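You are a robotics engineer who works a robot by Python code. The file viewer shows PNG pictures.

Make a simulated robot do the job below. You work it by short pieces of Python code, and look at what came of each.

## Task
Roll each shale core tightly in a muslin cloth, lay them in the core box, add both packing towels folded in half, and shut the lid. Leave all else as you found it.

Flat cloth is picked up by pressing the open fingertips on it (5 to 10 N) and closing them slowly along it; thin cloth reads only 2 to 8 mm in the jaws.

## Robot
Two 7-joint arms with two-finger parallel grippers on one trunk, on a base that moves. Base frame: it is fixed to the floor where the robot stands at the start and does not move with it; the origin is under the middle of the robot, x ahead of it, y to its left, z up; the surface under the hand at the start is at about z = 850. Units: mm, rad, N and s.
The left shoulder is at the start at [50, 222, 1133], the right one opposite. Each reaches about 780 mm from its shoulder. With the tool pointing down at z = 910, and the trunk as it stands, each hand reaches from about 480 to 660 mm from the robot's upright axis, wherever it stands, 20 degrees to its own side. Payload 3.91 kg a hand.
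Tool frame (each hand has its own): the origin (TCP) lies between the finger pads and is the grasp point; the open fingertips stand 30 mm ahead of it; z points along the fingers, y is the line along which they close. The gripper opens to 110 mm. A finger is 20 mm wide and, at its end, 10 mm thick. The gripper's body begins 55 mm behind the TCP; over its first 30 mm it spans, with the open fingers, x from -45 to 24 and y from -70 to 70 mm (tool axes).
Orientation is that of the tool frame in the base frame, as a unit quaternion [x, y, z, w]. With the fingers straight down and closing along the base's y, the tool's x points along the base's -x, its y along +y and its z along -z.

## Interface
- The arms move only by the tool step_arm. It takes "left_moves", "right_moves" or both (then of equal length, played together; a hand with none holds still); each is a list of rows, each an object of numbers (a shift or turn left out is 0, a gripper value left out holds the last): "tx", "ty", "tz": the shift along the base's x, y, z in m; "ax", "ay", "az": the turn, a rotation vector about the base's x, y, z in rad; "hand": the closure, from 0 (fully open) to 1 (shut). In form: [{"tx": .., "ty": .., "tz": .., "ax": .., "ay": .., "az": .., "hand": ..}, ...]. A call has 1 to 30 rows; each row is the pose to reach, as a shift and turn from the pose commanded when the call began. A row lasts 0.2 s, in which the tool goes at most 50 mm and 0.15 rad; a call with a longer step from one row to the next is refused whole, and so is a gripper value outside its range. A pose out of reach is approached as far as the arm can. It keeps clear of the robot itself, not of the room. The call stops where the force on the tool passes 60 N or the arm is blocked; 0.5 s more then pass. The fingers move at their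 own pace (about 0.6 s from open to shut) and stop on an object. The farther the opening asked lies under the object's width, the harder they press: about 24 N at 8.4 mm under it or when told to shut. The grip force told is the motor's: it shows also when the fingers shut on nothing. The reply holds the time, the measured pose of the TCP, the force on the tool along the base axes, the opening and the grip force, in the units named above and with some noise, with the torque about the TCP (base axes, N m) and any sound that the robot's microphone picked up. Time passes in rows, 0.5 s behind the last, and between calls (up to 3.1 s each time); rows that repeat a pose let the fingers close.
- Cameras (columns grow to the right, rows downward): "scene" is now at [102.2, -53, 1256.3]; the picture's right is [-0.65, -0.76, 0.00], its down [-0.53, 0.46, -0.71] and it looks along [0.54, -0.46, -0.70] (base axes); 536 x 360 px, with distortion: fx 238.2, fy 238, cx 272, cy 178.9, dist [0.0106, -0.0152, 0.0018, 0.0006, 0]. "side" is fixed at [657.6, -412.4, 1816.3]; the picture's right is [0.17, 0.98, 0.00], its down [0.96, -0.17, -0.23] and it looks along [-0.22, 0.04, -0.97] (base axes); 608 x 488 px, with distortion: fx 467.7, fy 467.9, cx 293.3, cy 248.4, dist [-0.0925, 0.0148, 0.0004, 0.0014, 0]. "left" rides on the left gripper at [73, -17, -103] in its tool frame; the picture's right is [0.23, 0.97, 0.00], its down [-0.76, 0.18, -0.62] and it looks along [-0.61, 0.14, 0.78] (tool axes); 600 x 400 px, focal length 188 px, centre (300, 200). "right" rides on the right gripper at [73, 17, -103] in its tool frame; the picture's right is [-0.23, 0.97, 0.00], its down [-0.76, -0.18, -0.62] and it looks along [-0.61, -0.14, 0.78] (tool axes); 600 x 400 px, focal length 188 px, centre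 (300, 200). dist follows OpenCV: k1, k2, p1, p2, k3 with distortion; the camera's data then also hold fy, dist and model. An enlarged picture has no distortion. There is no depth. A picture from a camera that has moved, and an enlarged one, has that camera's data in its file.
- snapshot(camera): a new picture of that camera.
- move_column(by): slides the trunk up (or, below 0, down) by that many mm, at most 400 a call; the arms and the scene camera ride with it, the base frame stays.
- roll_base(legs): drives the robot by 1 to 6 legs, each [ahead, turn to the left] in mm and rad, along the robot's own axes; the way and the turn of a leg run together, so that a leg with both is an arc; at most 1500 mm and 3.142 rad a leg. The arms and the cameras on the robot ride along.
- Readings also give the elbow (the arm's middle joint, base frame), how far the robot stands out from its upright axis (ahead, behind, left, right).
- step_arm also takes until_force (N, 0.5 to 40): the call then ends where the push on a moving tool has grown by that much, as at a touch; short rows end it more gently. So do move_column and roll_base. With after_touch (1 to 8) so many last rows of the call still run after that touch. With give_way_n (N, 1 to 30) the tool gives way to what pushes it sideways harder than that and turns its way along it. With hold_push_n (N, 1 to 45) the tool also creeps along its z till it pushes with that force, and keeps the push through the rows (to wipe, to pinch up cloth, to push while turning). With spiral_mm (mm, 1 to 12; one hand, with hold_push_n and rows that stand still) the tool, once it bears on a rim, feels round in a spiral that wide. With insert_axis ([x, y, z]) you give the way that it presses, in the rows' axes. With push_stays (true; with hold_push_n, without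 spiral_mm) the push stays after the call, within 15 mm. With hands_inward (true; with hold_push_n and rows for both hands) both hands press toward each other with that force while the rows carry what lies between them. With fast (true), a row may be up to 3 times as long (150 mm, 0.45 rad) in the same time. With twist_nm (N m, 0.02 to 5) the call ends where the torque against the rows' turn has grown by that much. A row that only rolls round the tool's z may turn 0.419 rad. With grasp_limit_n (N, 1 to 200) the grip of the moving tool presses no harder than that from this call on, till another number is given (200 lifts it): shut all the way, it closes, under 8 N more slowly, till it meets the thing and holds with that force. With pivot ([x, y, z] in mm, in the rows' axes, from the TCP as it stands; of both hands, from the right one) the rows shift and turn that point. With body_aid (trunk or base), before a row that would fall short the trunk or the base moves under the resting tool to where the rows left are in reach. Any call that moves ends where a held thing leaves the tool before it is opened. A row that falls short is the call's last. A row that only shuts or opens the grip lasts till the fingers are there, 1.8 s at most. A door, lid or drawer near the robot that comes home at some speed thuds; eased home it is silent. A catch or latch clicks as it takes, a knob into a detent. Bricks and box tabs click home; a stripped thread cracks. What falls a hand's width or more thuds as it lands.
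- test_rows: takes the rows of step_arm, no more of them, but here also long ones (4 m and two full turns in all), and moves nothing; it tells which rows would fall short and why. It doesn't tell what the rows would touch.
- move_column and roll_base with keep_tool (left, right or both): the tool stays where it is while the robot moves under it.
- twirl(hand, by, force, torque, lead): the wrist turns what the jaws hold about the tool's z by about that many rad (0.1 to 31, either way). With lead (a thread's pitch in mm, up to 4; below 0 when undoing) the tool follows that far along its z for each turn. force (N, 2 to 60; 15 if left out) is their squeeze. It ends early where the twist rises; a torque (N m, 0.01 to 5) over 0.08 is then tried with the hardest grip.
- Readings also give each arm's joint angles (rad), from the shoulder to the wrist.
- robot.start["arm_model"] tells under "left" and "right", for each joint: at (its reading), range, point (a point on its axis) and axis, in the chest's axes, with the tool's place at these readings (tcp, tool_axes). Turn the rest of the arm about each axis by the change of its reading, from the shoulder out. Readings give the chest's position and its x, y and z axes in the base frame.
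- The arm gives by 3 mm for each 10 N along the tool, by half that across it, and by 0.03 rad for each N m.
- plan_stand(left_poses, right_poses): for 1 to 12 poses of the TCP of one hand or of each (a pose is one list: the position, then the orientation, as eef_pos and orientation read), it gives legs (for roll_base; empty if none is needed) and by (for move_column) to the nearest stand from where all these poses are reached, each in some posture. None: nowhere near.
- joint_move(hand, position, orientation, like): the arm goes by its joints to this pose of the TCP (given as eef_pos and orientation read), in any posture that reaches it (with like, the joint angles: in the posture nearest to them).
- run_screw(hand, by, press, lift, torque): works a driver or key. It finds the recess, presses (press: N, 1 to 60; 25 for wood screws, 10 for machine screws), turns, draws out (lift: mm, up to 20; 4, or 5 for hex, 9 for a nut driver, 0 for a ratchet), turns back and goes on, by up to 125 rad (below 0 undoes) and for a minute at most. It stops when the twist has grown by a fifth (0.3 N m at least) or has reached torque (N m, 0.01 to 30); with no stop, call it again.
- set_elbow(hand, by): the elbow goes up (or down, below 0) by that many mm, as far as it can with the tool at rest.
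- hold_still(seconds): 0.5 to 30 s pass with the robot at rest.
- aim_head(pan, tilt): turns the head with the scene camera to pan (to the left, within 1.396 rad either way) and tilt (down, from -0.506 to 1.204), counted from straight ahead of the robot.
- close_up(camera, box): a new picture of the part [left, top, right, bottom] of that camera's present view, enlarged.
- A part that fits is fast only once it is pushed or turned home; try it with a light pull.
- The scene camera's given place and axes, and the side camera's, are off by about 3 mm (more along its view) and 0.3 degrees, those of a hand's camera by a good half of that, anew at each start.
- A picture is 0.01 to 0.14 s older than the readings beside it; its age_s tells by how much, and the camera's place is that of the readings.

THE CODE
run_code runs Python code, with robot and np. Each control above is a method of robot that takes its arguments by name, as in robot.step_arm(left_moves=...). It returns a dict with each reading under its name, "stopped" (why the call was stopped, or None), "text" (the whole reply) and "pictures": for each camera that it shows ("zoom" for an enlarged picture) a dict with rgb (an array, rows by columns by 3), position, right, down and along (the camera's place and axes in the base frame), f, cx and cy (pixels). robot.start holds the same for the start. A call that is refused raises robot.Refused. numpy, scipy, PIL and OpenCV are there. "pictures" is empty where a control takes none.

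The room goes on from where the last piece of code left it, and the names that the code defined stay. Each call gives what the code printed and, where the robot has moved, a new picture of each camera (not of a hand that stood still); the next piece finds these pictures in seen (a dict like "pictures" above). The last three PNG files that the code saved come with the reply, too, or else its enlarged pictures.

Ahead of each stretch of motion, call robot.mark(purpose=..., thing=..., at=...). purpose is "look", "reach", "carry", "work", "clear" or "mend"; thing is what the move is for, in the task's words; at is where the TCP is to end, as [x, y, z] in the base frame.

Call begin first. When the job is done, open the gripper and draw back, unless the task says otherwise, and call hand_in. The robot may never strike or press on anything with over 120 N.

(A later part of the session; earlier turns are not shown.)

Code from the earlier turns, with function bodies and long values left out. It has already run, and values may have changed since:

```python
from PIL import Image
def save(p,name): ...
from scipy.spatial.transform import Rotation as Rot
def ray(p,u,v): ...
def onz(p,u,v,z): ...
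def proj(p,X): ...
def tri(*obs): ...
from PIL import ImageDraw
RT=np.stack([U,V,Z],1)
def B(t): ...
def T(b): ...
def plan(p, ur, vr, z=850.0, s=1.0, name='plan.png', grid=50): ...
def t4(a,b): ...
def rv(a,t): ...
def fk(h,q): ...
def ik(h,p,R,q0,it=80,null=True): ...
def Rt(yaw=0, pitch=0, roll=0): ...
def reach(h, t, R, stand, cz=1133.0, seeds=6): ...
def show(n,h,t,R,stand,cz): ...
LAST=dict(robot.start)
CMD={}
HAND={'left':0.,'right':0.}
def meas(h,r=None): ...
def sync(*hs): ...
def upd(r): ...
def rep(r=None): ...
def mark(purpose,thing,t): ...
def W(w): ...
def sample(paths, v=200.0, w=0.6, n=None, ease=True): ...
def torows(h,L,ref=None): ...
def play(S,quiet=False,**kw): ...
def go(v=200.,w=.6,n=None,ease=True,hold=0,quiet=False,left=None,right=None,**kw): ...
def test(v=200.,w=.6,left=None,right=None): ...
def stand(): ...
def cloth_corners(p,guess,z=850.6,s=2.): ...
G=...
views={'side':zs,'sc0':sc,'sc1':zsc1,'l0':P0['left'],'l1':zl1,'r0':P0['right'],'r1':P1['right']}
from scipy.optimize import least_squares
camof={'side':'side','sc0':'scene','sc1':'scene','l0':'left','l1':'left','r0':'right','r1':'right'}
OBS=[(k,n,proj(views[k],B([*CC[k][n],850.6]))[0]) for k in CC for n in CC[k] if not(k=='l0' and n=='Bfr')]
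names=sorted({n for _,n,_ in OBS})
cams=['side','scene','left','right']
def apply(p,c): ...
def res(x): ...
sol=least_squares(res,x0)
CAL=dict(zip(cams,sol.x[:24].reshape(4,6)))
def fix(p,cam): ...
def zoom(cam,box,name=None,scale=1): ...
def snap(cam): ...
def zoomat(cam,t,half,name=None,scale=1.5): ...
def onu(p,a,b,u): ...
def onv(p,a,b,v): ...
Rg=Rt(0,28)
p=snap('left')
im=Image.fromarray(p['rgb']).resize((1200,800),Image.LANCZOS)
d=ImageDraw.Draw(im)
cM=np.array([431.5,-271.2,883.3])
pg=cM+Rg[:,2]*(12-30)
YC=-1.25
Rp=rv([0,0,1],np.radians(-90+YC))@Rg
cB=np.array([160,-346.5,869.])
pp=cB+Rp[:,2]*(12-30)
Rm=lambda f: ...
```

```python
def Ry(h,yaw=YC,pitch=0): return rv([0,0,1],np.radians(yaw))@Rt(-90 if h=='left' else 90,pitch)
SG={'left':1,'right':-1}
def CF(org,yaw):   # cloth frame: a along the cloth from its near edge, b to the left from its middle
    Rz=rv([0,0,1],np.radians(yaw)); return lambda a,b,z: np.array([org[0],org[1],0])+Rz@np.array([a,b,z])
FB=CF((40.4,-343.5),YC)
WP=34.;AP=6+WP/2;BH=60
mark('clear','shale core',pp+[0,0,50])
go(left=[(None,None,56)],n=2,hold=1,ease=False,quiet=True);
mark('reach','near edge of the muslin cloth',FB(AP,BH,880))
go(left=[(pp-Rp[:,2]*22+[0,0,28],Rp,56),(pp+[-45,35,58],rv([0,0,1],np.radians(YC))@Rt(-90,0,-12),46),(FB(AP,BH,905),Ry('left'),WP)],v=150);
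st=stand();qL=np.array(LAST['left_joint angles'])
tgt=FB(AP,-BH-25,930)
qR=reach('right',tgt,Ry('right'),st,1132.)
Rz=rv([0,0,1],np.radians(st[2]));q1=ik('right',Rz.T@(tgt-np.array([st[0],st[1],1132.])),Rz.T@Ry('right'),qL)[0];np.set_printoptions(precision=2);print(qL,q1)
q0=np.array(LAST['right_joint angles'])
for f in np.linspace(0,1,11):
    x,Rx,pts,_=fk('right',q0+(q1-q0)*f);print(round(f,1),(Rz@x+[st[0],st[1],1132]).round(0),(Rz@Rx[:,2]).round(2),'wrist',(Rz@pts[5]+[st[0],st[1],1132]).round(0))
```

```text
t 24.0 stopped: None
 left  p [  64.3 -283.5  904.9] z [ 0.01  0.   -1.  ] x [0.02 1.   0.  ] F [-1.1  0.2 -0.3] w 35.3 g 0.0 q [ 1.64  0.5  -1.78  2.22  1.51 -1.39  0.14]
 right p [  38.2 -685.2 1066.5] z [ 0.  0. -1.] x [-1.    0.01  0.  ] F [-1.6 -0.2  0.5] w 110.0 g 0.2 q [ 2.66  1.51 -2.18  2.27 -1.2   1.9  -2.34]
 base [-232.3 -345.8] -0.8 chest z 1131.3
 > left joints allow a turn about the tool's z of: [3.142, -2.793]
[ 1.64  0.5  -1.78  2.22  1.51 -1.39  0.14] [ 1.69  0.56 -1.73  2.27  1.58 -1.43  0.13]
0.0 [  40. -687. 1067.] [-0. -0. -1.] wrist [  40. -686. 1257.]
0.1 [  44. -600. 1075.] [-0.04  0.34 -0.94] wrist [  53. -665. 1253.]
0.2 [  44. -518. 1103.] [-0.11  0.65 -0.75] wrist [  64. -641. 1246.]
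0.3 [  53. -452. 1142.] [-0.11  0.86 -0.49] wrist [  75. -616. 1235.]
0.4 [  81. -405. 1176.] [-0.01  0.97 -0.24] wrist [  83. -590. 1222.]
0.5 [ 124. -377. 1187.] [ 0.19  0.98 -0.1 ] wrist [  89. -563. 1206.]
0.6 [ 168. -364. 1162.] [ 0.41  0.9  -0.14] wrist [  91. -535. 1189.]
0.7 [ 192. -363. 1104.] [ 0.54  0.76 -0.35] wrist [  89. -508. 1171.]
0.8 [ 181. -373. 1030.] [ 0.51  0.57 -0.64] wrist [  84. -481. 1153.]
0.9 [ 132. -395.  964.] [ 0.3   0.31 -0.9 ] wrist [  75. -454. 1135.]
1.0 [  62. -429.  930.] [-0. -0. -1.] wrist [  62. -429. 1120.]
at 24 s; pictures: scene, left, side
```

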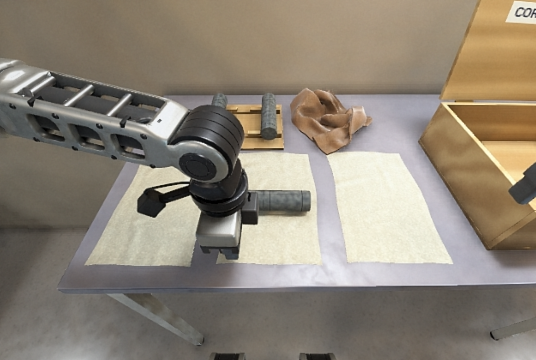

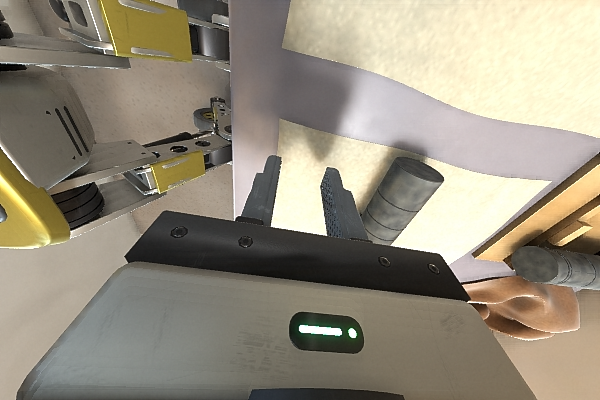

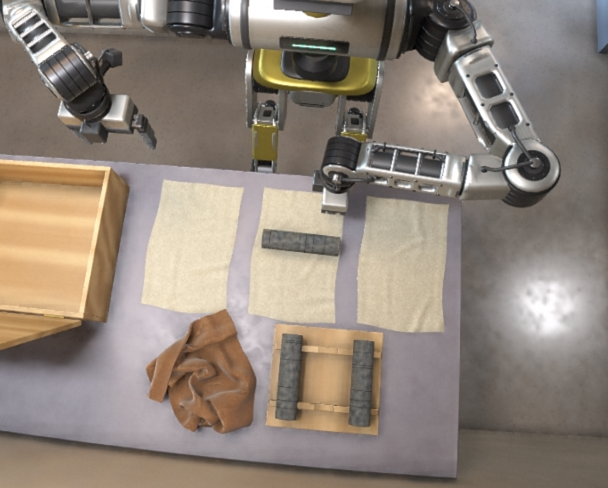

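```python
za=zoomat('scene',(64,-290,1010),90,'z4.png',1.5)
zb=zoomat('side',(64,-290,1010),90,'z5.png',1.5)
def jm(h,t,R,like):
    r=upd(robot.joint_move(hand=h,position=[float(x) for x in B(t)],orientation=[float(x) for x in Rot.from_matrix(RT@R).as_quat()],like=[float(x) for x in like]));sync(h);rep(r);return r
mark('reach','near edge of the muslin cloth',FB(AP,-BH,880))
for tgt in (FB(AP,-BH-50,960),FB(AP,-BH-90,1010),FB(AP+30,-BH-130,1060)):
    q1=ik('right',Rz.T@(tgt-np.array([st[0],st[1],1132.])),Rz.T@Ry('right'),qL)[0]
    try:
        jm('right',tgt,Ry('right'),q1);break
    except robot.Refused as e: print('refused',tgt,e)
```

```text
t 29.0 stopped: None
 left  p [  64.4 -283.7  905.2] z [ 0.  0. -1.] x [0.02 1.   0.  ] F [-1.4 -1.  -0.4] w 35.3 g 0.1 q [ 1.65  0.5  -1.78  2.22  1.52 -1.4   0.13]
 right p [  60.5 -454.2  960.2] z [-0.    0.01 -1.  ] x [-0.02 -1.   -0.01] F [-1.   0.8 -0.1] w 110.0 g 0.1 q [ 1.78  0.68 -1.7   2.31  1.69 -1.46  0.05]
 base [-232.3 -345.8] -0.8 chest z 1130.9
at 29 s; pictures: scene, right, side, z4.png, z5.png
```

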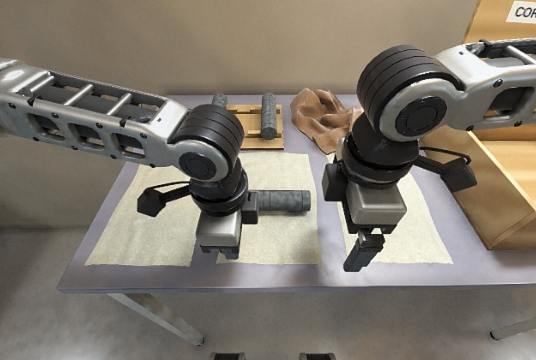

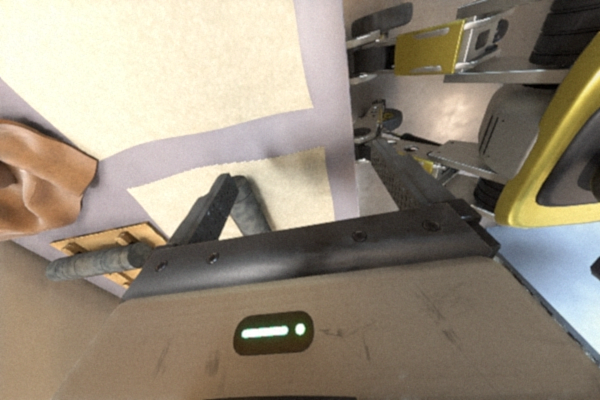

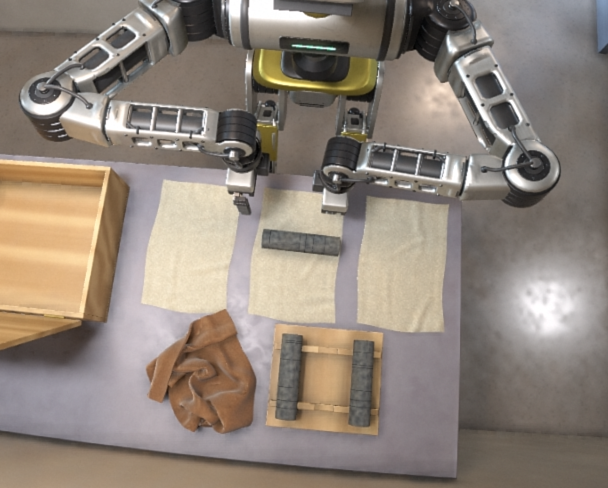

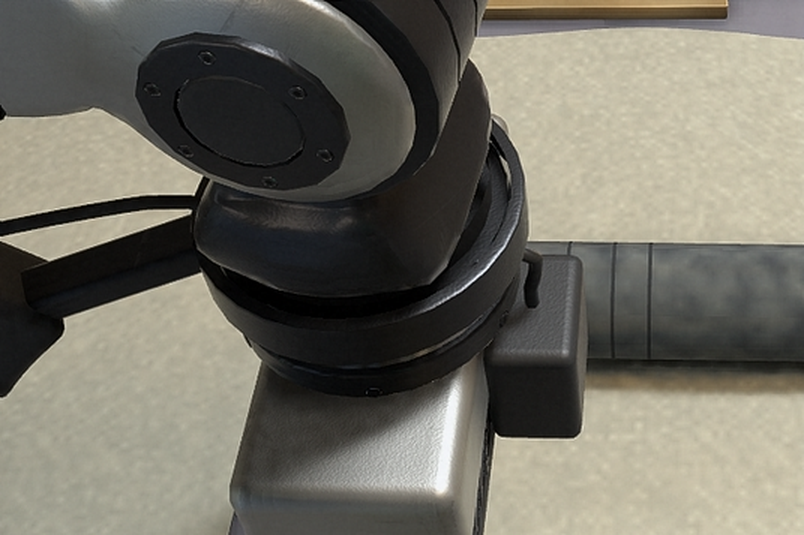

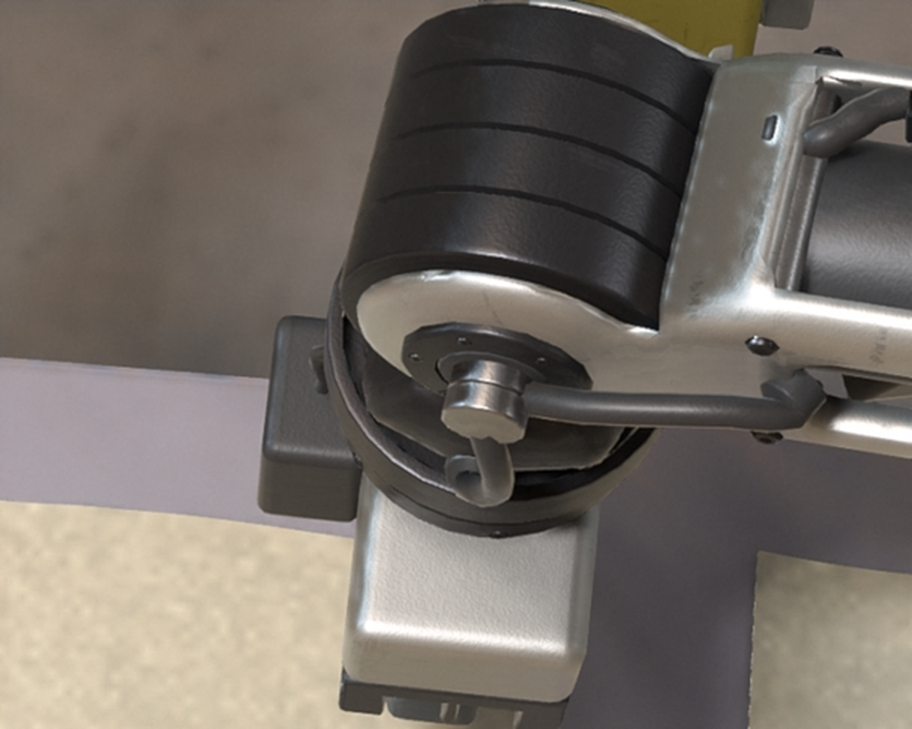

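```python
go(right=[(FB(AP,-BH,893),Ry('right'),WP)],left=[(FB(AP,BH,893),Ry('left'),WP)],v=100);
ZC=848.5
def two(names,out,vertical=False):
    ims=[Image.open(n) if isinstance(n,str) else n for n in names]
    if vertical:
        o=Image.new('RGB',(max(i.width for i in ims),sum(i.height for i in ims)));y=0
        for i in ims:o.paste(i,(0,y));y+=i.height
    else:
        o=Image.new('RGB',(sum(i.width for i in ims),max(i.height for i in ims)));x=0
        for i in ims:o.paste(i,(x,0));x+=i.width
    o.save(out)
pl=zoom('left',[200,40,470,220]);pr=zoom('right',[130,40,400,220])
two([plan(pl,(10,200),(-350,-230),z=ZC,s=4.5,name=None,grid=10),plan(pr,(10,200),(-460,-340),z=ZC,s=4.5,name=None,grid=10)],'p1.png')
zb=zoomat('side',(160,-346,869),130);plan(zb,(100,220),(-460,-230),z=869,s=4,name='p2.png',grid=20);
```

```text
t 30.7 stopped: None
 left  p [  64.8 -283.5  892.8] z [ 0.  0. -1.] x [0.02 1.   0.  ] F [-1.4 -0.1  0.8] w 35.3 g 0.0 q [ 1.62  0.5  -1.8   2.22  1.48 -1.38  0.14]
 right p [  62.6 -403.4  892.7] z [-0. -0. -1.] x [-0.02 -1.    0.  ] F [-1.2 -0.2 -0.1] w 33.9 g 0.1 q [ 1.62  0.45 -1.8   2.19  1.49 -1.38  0.18]
 base [-232.3 -345.8] -0.8 chest z 1130.9
 > left joints allow a turn about the tool's z of: [3.142, -2.793]
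 > right joints allow a turn about the tool's z of: [2.793, -3.142]
at 31 s; pictures: scene, right, left, side, p1.png, p2.png
```

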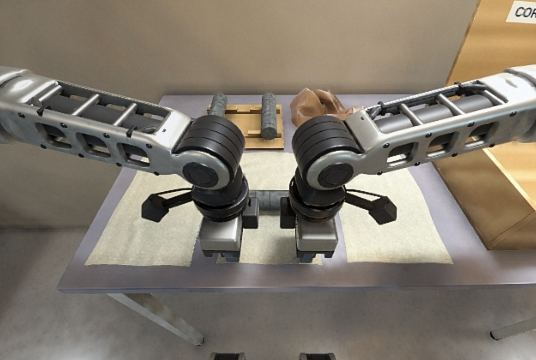

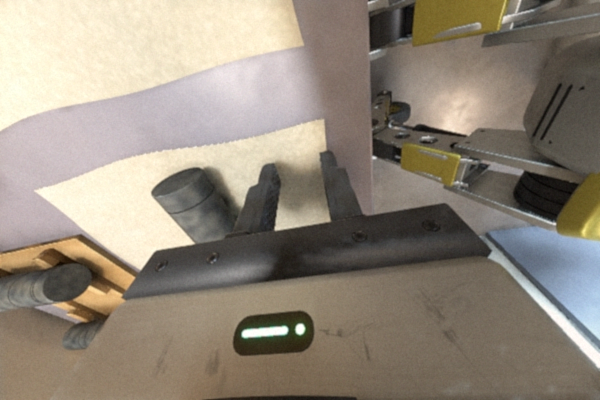

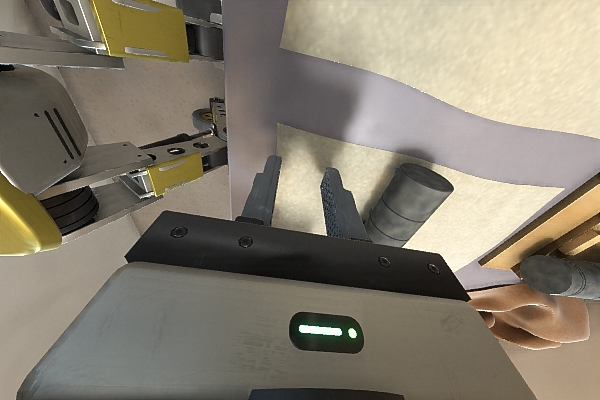

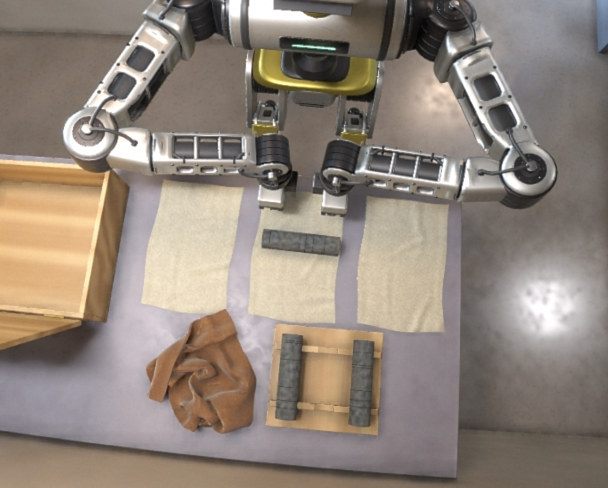

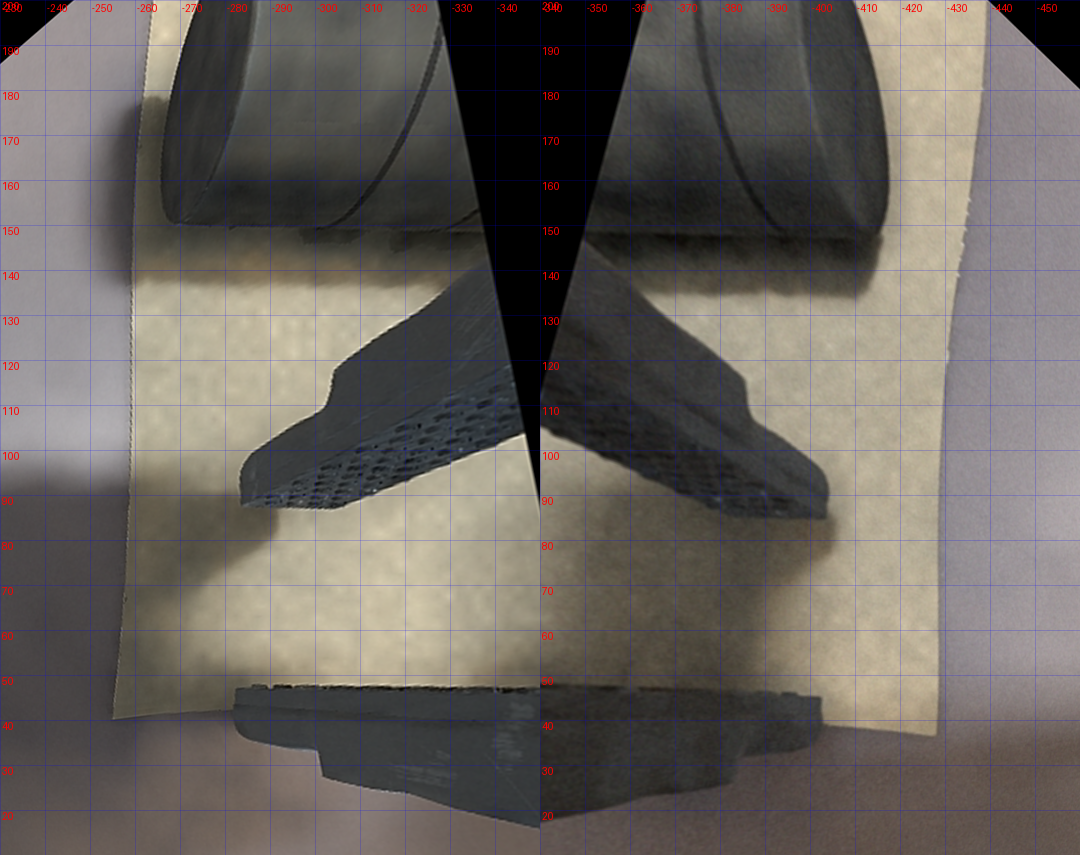

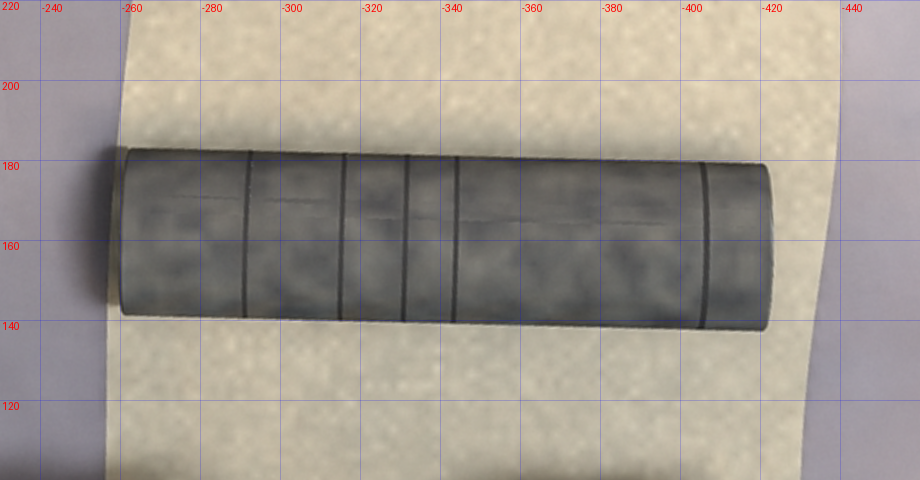

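```python
pl=snap('left');pr=snap('right')
two([plan(pl,(10,330),(-330,-170),z=ZC,s=3,name=None,grid=10),plan(pr,(10,330),(-520,-360),z=ZC,s=3,name=None,grid=10)],'p1.png')
print(T(pl['position']),T(pr['position']))
print(cloth_corners(pl,G,z=ZC),cloth_corners(pr,G,z=ZC))
zb=zoomat('side',(180,-346,849),230);plan(zb,(10,330),(-520,-170),z=ZC,s=3,name='p2.png',grid=10);
```

```text
[  48.51 -209.93  995.49] [  44.32 -470.19  995.37]
{} {}
at 31 s; pictures: p1.png, p2.png
```

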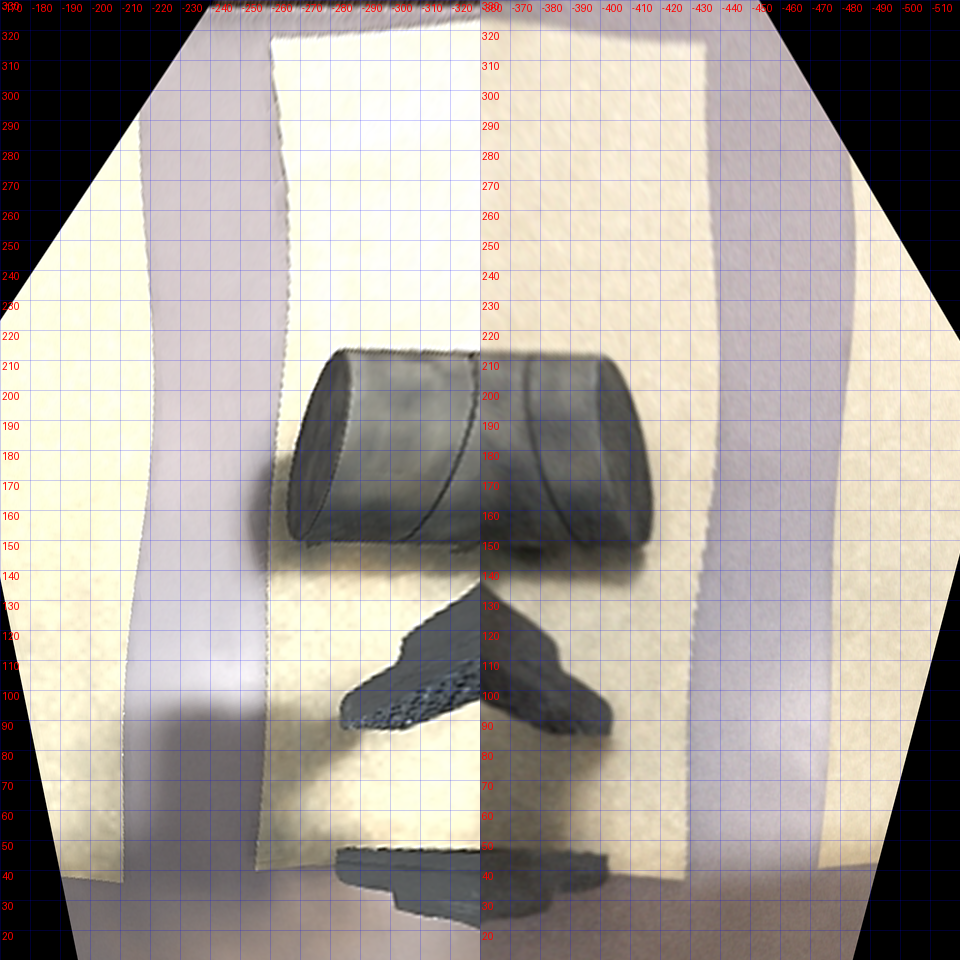

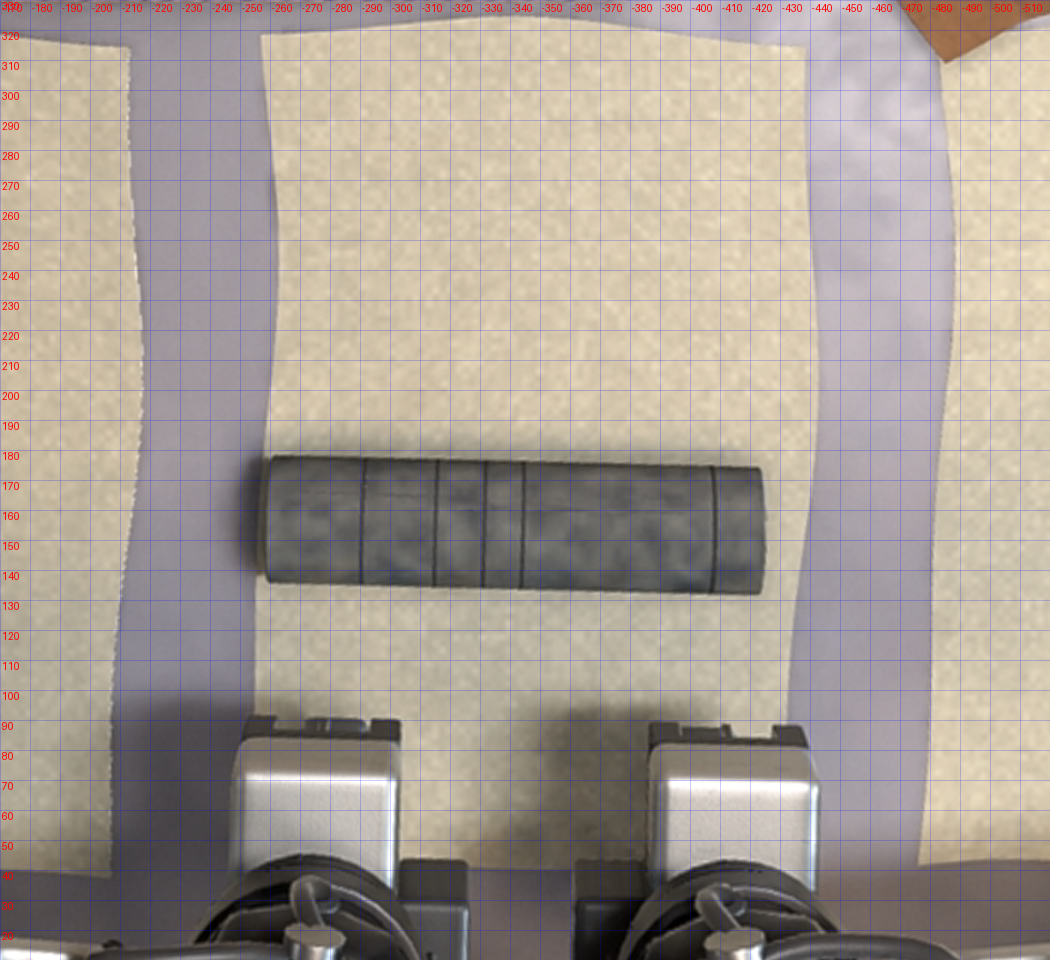

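```python
def unfix(p,cam):
    c=CAL[cam];R2=np.stack([p['right'],p['down'],p['along']],1);Rc=R2@Rot.from_rotvec(np.radians(c[3:])).as_matrix().T
    q=dict(p);q['position']=p['position']-Rc@c[:3];q['right'],q['down'],q['along']=Rc.T;return q
views['l2']=unfix(pl,'left');views['r2']=unfix(pr,'right');camof['l2']='left';camof['r2']='right'
for k,p,dd in(('l2',pl,{'Anr':(36.2,-210.8),'Bnl':(40.2,-255.2),'Bfl':(317.3,-260.5)}),('r2',pr,{'Bnr':(37,-428.3),'Cnl':(40.7,-472.5),'Bfr':(315.3,-435)})):
    for n,t in dd.items(): OBS.append((k,n,proj(p,B([*t,ZC]))[0]))
sol=least_squares(res,sol.x)
CAL=dict(zip(cams,sol.x[:24].reshape(4,6)));print(CAL,'zt',sol.x[24],'rms',np.sqrt((sol.fun[:2*len(OBS)]**2).mean())*.8)
CORN=dict(zip(names,sol.x[25:].reshape(-1,2)));print(CORN)
print((sol.fun[:2*len(OBS)].reshape(-1,2)*.8)[-6:])
```

```text
{'side': array([ 0.51,  1.08,  0.81,  0.01, -0.01,  0.13]), 'scene': array([-2.43,  1.96, -6.42, -0.07,  0.08, -0.14]), 'left': array([ 0.35, -1.08, -3.31, -0.03, -0.29,  0.23]), 'right': array([-0.34, -0.42,  0.34, -0.23, -0.15,  0.36])} zt 850.0270855168807 rms 0.5101959513761142
{'Afl': array([317.45, -33.76]), 'Afr': array([ 313.62, -213.68]), 'Anl': array([ 40.43, -26.82]), 'Anr': array([  36.61, -207.67]), 'Bfl': array([ 316.62, -259.06]), 'Bfr': array([ 313.48, -438.38]), 'Bnl': array([  40.29, -252.14]), 'Bnr': array([  36.21, -432.19]), 'Cfr': array([ 313.64, -663.38]), 'Cnl': array([  39.98, -476.59]), 'Cnr': array([  35.64, -657.72])}
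[[ 0.01 -0.89]
 [ 0.26 -0.68]
 [ 0.08  0.65]
 [-0.01  0.93]
 [-0.1   1.28]
 [-0.2   0.32]]
at 31 s; pictures: none, as the robot has not moved
```

```python
ZC=850.
r=go(right=[(FB(AP,-BH,876),Ry('right'),WP)],left=[(FB(AP,BH,876),Ry('left'),WP)],n=6,ease=False,until_force=5)
```

```text
t 32.5 stopped: stopped in row 6 (right hand): the force on the tool changed by as much as was asked; the commanded pose now lies on the row's line, as far along as the tool got
 left  p [  64.5 -284.1  881. ] z [ 0.  0. -1.] x [0.02 1.   0.  ] F [-1.2 -0.6  1. ] w 32.2 g 0.1 q [ 1.59  0.49 -1.82  2.21  1.44 -1.36  0.14]
 right p [  62.8 -403.5  881.1] z [-0. -0. -1.] x [-0.02 -1.    0.  ] F [-1.4  0.5  1.7] w 33.9 g 0.0 q [ 1.6   0.45 -1.82  2.18  1.45 -1.37  0.18]
 base [-232.3 -345.8] -0.8 chest z 1130.9
 > left joints allow a turn about the tool's z of: [3.142, -2.967]
 > right joints allow a turn about the tool's z of: [2.793, -3.142]
 > stopped in row 6 (right hand): the force on the tool changed by as much as was asked; the commanded pose now lies on the row's line, as far along as the tool got
at 32 s; pictures: scene, right, left, side
```

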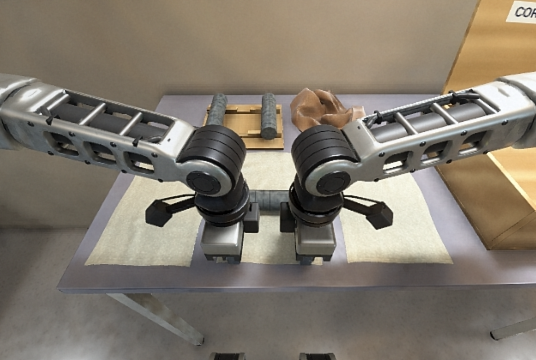

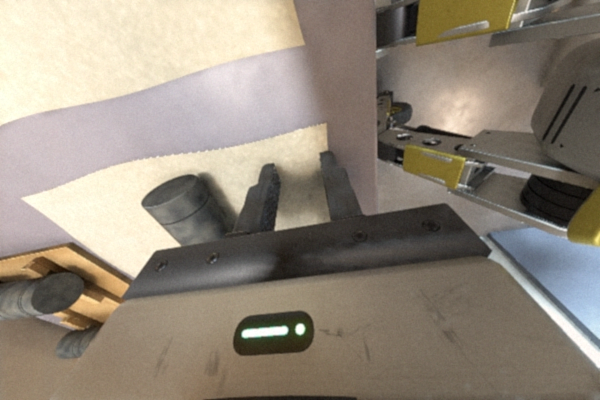

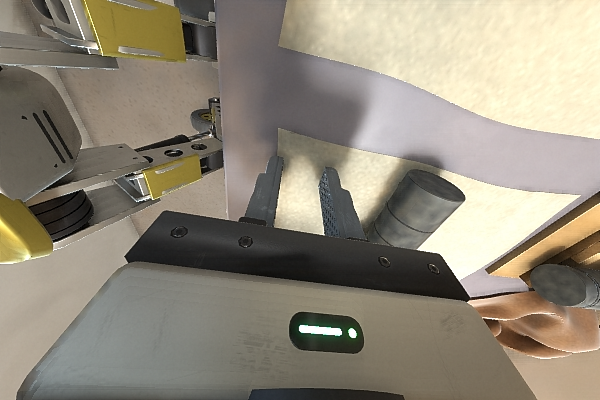

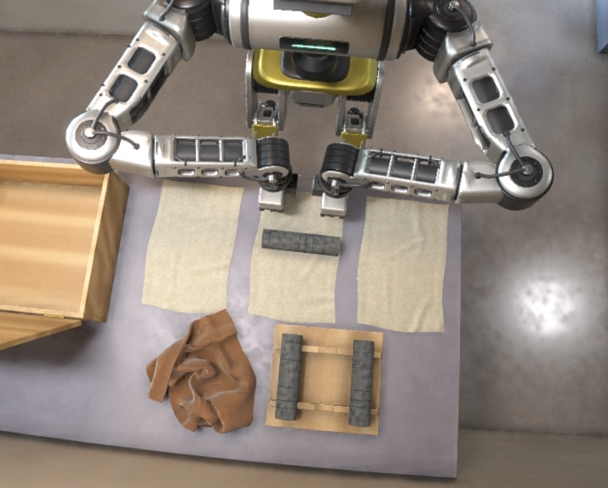

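```python
def pinch(hs,shift,push=7,n=8,pre=3,post=2):
    # shift: {hand: vector the TCP moves while the jaws shut}
    S={}
    for h in hs:
        p,R=CMD[h];w0=LAST[h+'_gripper_width'];L=[(p,R,HAND[h])]*pre
        for k in range(1,n+1): L.append((p+np.array(shift[h])*k/n,R,W(w0*(1-k/n))))
        L+=[L[-1]]*post;S[h]=L
    return play(S,hold_push_n=push)
mark('work','pinch up the edge of the muslin cloth',FB(AP+15,0,880))
dA=rv([0,0,1],np.radians(YC))@np.array([1.,0,0])
pinch(['left','right'],{'left':dA*14,'right':dA*15});
def hz(name='h.png',bl=[200,70,480,257],br=[120,70,400,257],sc=1.):
    global HL,HR
    HL=zoom('left',bl);HR=zoom('right',br)
    two([Image.fromarray(p['rgb']).resize((int(600*sc),int(400*sc)),Image.LANCZOS) for p in(HL,HR)],name)
hz(bl=[220,100,400,220],br=[200,100,380,220])
```

```text
t 35.5 stopped: None
 left  p [  77.6 -284.6  880.8] z [-0.  0. -1.] x [0.02 1.   0.  ] F [-2.9  1.6  7.4] w 7.0 g 13.2 q [ 1.59  0.49 -1.82  2.15  1.46 -1.37  0.09]
 right p [  76.4 -403.7  881. ] z [-0. -0. -1.] x [-0.03 -1.    0.  ] F [-3.2  0.6  7.5] w 7.3 g 13.9 q [ 1.59  0.46 -1.82  2.13  1.46 -1.36  0.13]
 base [-232.3 -345.8] -0.8 chest z 1131.0
 > left_mean force: [-2.76, 1.64, 6.2]
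 > right_mean force: [-2.69, 1.37, 7.75]
 > left joints allow a turn about the tool's z of: [2.967, -2.967]
 > right joints allow a turn about the tool's z of: [2.967, -3.142]
at 35 s; pictures: scene, right, left, side, h.png
```

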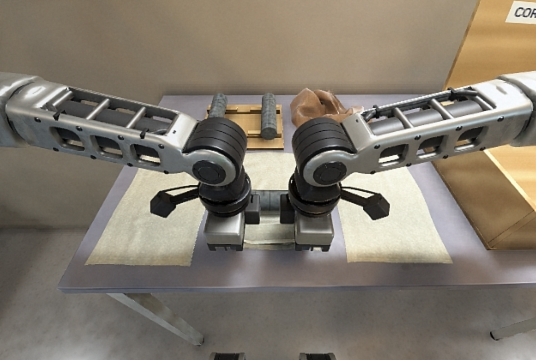

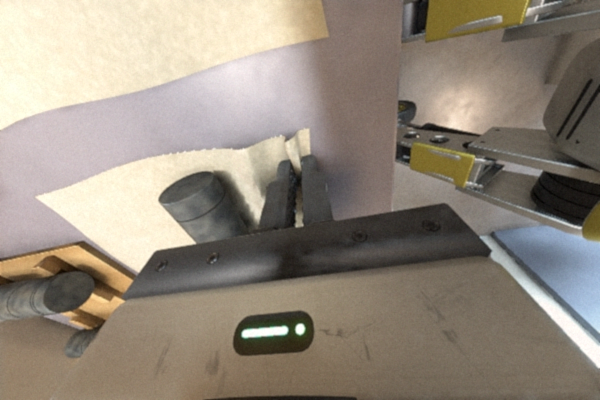

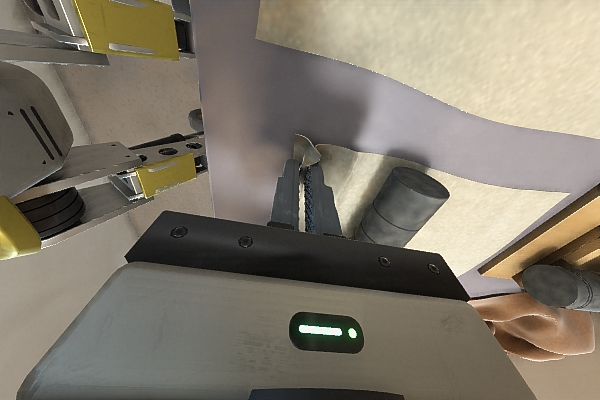

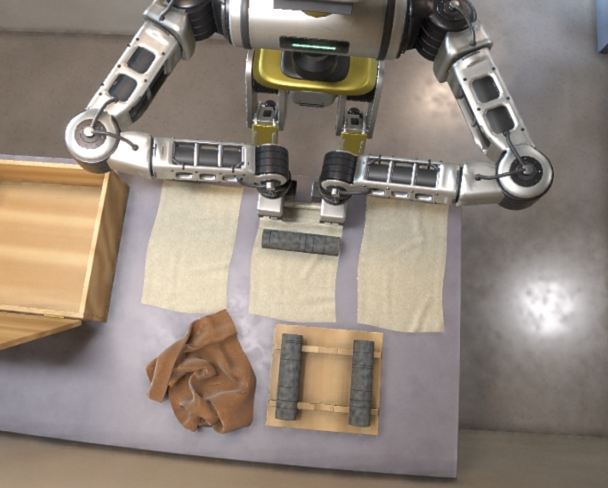

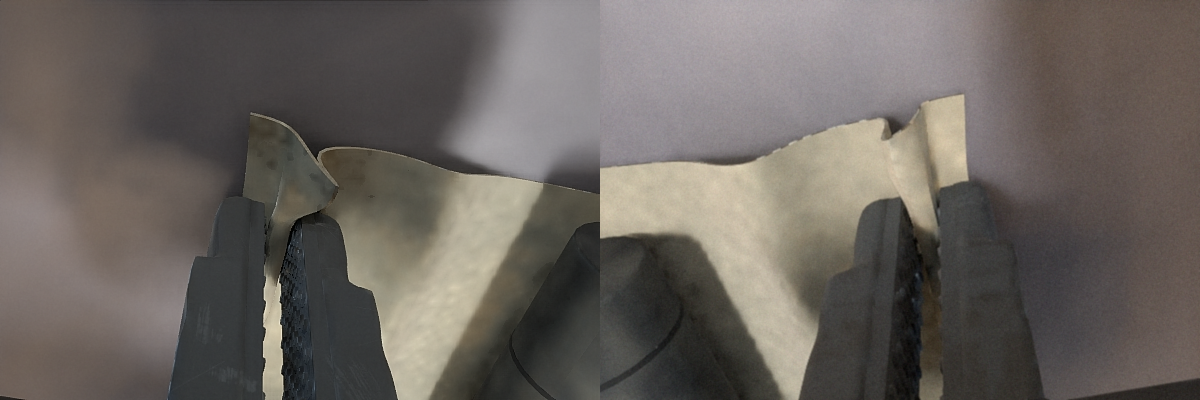

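```python
ZA=871.7
def tipw(h,F,a,z,pitch,w=None,b=BH,yaw=YC):
    R=Ry(h,yaw,pitch);return (F(a,SG[h]*b,z)-30*R[:,2],R,w)
FC=CF((158.3,-343.8),YC)   # frame at the core's axis
print([np.round(rv([0,0,1],-np.radians(YC))@(CMD[h][0]-FC(0,0,0)),1) for h in SG])
arc=[(-77,-9,0),(-55,25,-8),(-22,41,-18),(3,34,-28),(17,20.5,-35)]
P={h:[tipw(h,FC,a,ZA+z,p) for a,z,p in arc] for h in SG}
test(**P)
mark('work','roll the shale core in the muslin cloth',P['left'][-1][0])
go(v=[50,80,80,60,40],hold=1,**P);
hz(bl=[200,60,440,220],br=[160,60,400,220])
zoomat('side',(160,-346,869),130,'z5.png',1.3);zoomat('scene',(160,-346,869),130,'z4.png',1.5);
```

```text
[array([-82. ,  57.4, 880.8]), array([-80.6, -61.7, 881. ])]
8 rows: every row is in reach
t 39.0 stopped: None
 left  p [ 194.9 -284.   914.3] z [-0.57  0.01 -0.82] x [0.02 1.   0.  ] F [-2.5 -0.   0.1] w 7.0 g 13.0 q [ 1.52  0.25 -1.7   1.14  2.05 -1.8  -0.66]
 right p [ 192.  -404.5  914.9] z [-0.57  0.01 -0.82] x [-0.02 -1.   -0.  ] F [-3.2  1.5  2.4] w 7.0 g 13.2 q [ 1.51  0.22 -1.68  1.12  2.06 -1.8  -0.64]
 base [-232.3 -345.8] -0.8 chest z 1130.7
 > left joints allow a turn about the tool's z of: [2.269, -4.014]
 > right joints allow a turn about the tool's z of: [4.014, -2.443]
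at 39 s; pictures: scene, right, left, side, h.png, z5.png, z4.png
```

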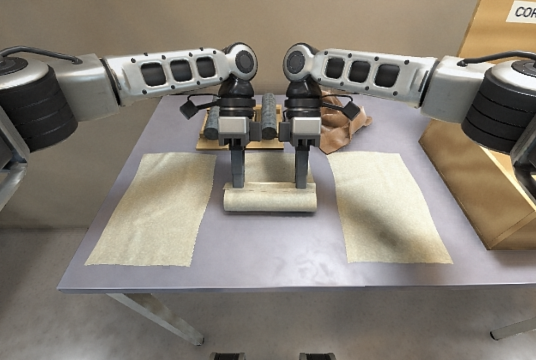

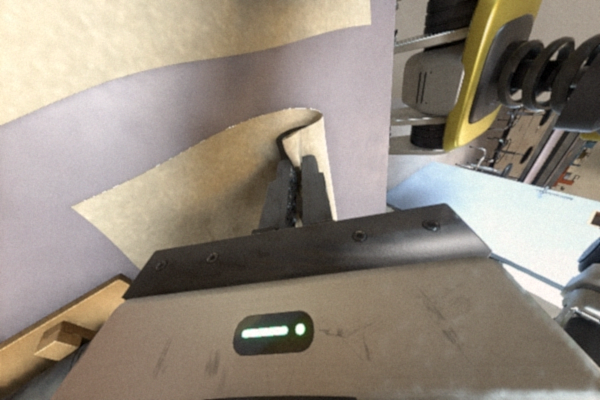

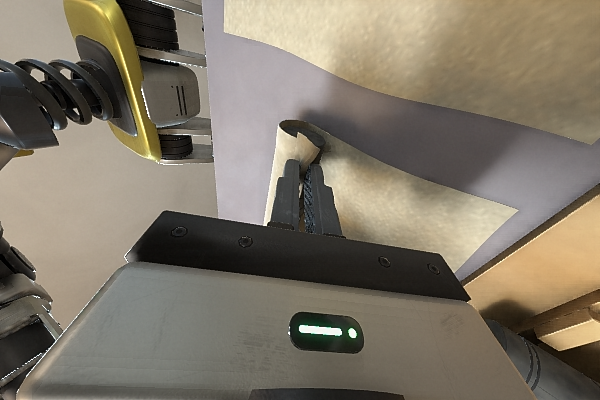

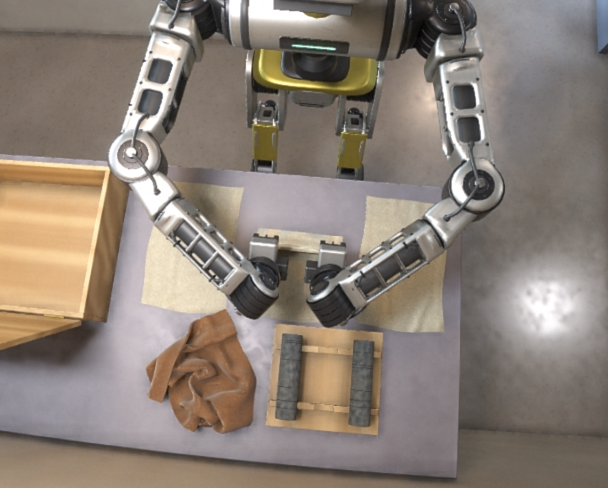

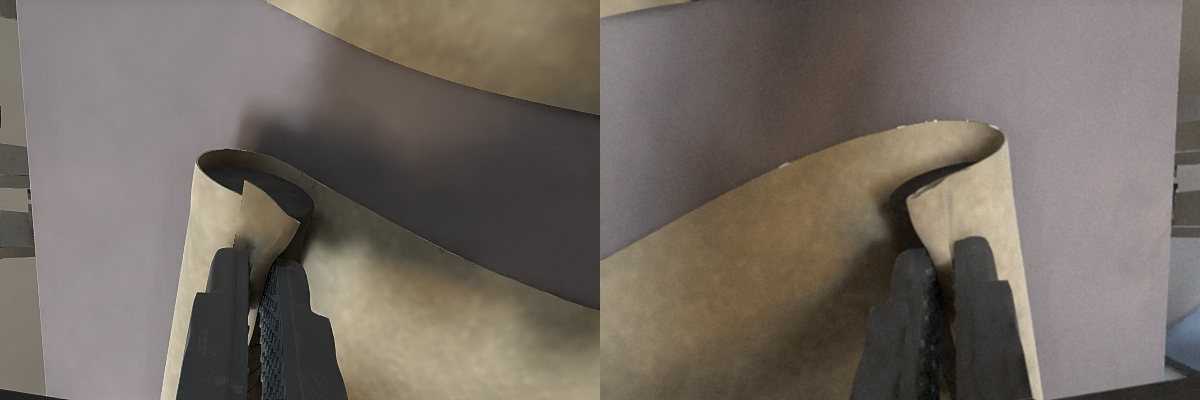

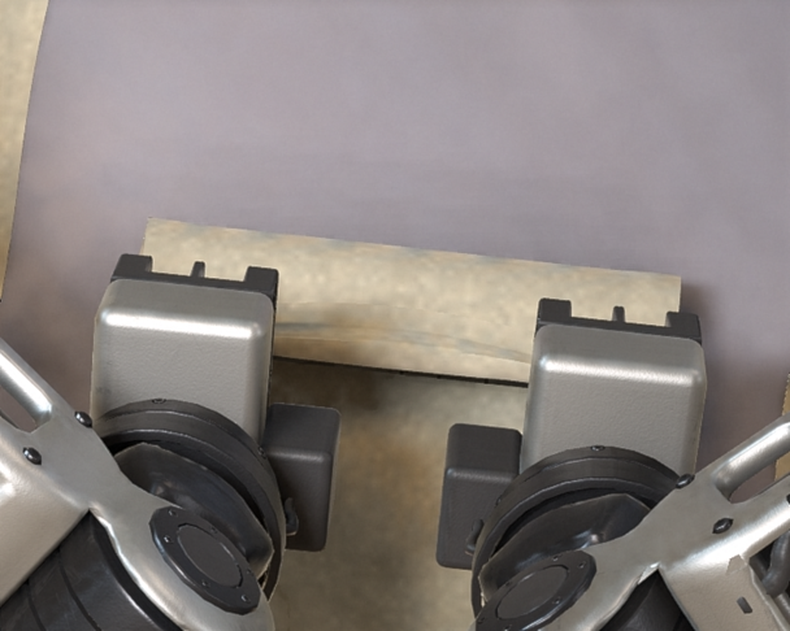

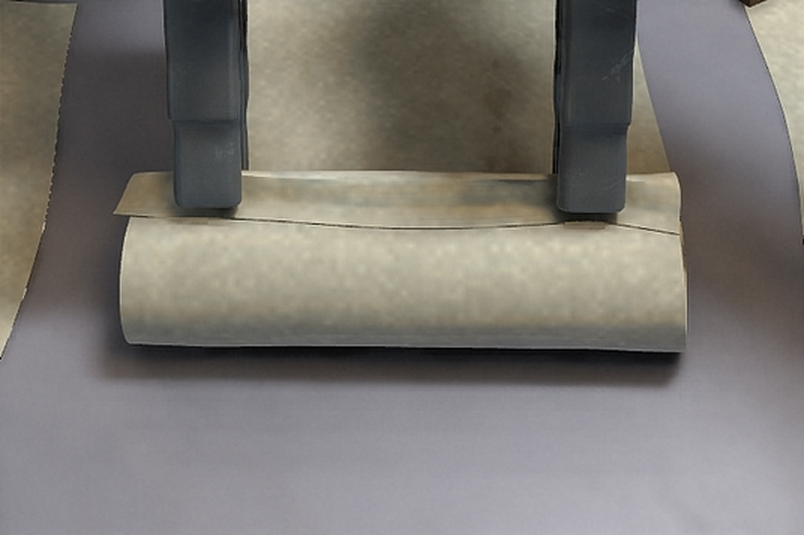

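```python
arc=[(25,16.5,-35,24),(36,28,-30,24),(34,42,-18,24)]
P={h:[tipw(h,FC,a,ZA+z,p,w) for a,z,p,w in arc] for h in SG}
go(v=[25,40,50],hold=1,**P);
hz(bl=[200,40,440,200],br=[160,40,400,200])
zoomat('side',(160,-346,869),130,'z5.png',1.3);zoomat('scene',(160,-346,869),130,'z4.png',1.5);
```

```text
t 41.1 stopped: None
 left  p [ 203.9 -284.4  940. ] z [-0.31  0.   -0.95] x [ 0.02  1.   -0.01] F [-1.3  0.3 -0.3] w 24.1 g 0.1 q [ 1.62  0.35 -1.67  1.4   1.9  -1.65 -0.53]
 right p [ 201.5 -405.2  940. ] z [-0.31  0.01 -0.95] x [-0.02 -1.   -0.  ] F [-0.8 -1.   0. ] w 23.5 g 0.2 q [ 1.61  0.32 -1.66  1.39  1.9  -1.65 -0.5 ]
 base [-232.3 -345.8] -0.8 chest z 1130.7
 > left joints allow a turn about the tool's z of: [2.443, -3.84]
 > right joints allow a turn about the tool's z of: [3.84, -2.443]
at 41 s; pictures: scene, right, left, side, h.png, z5.png, z4.png
```

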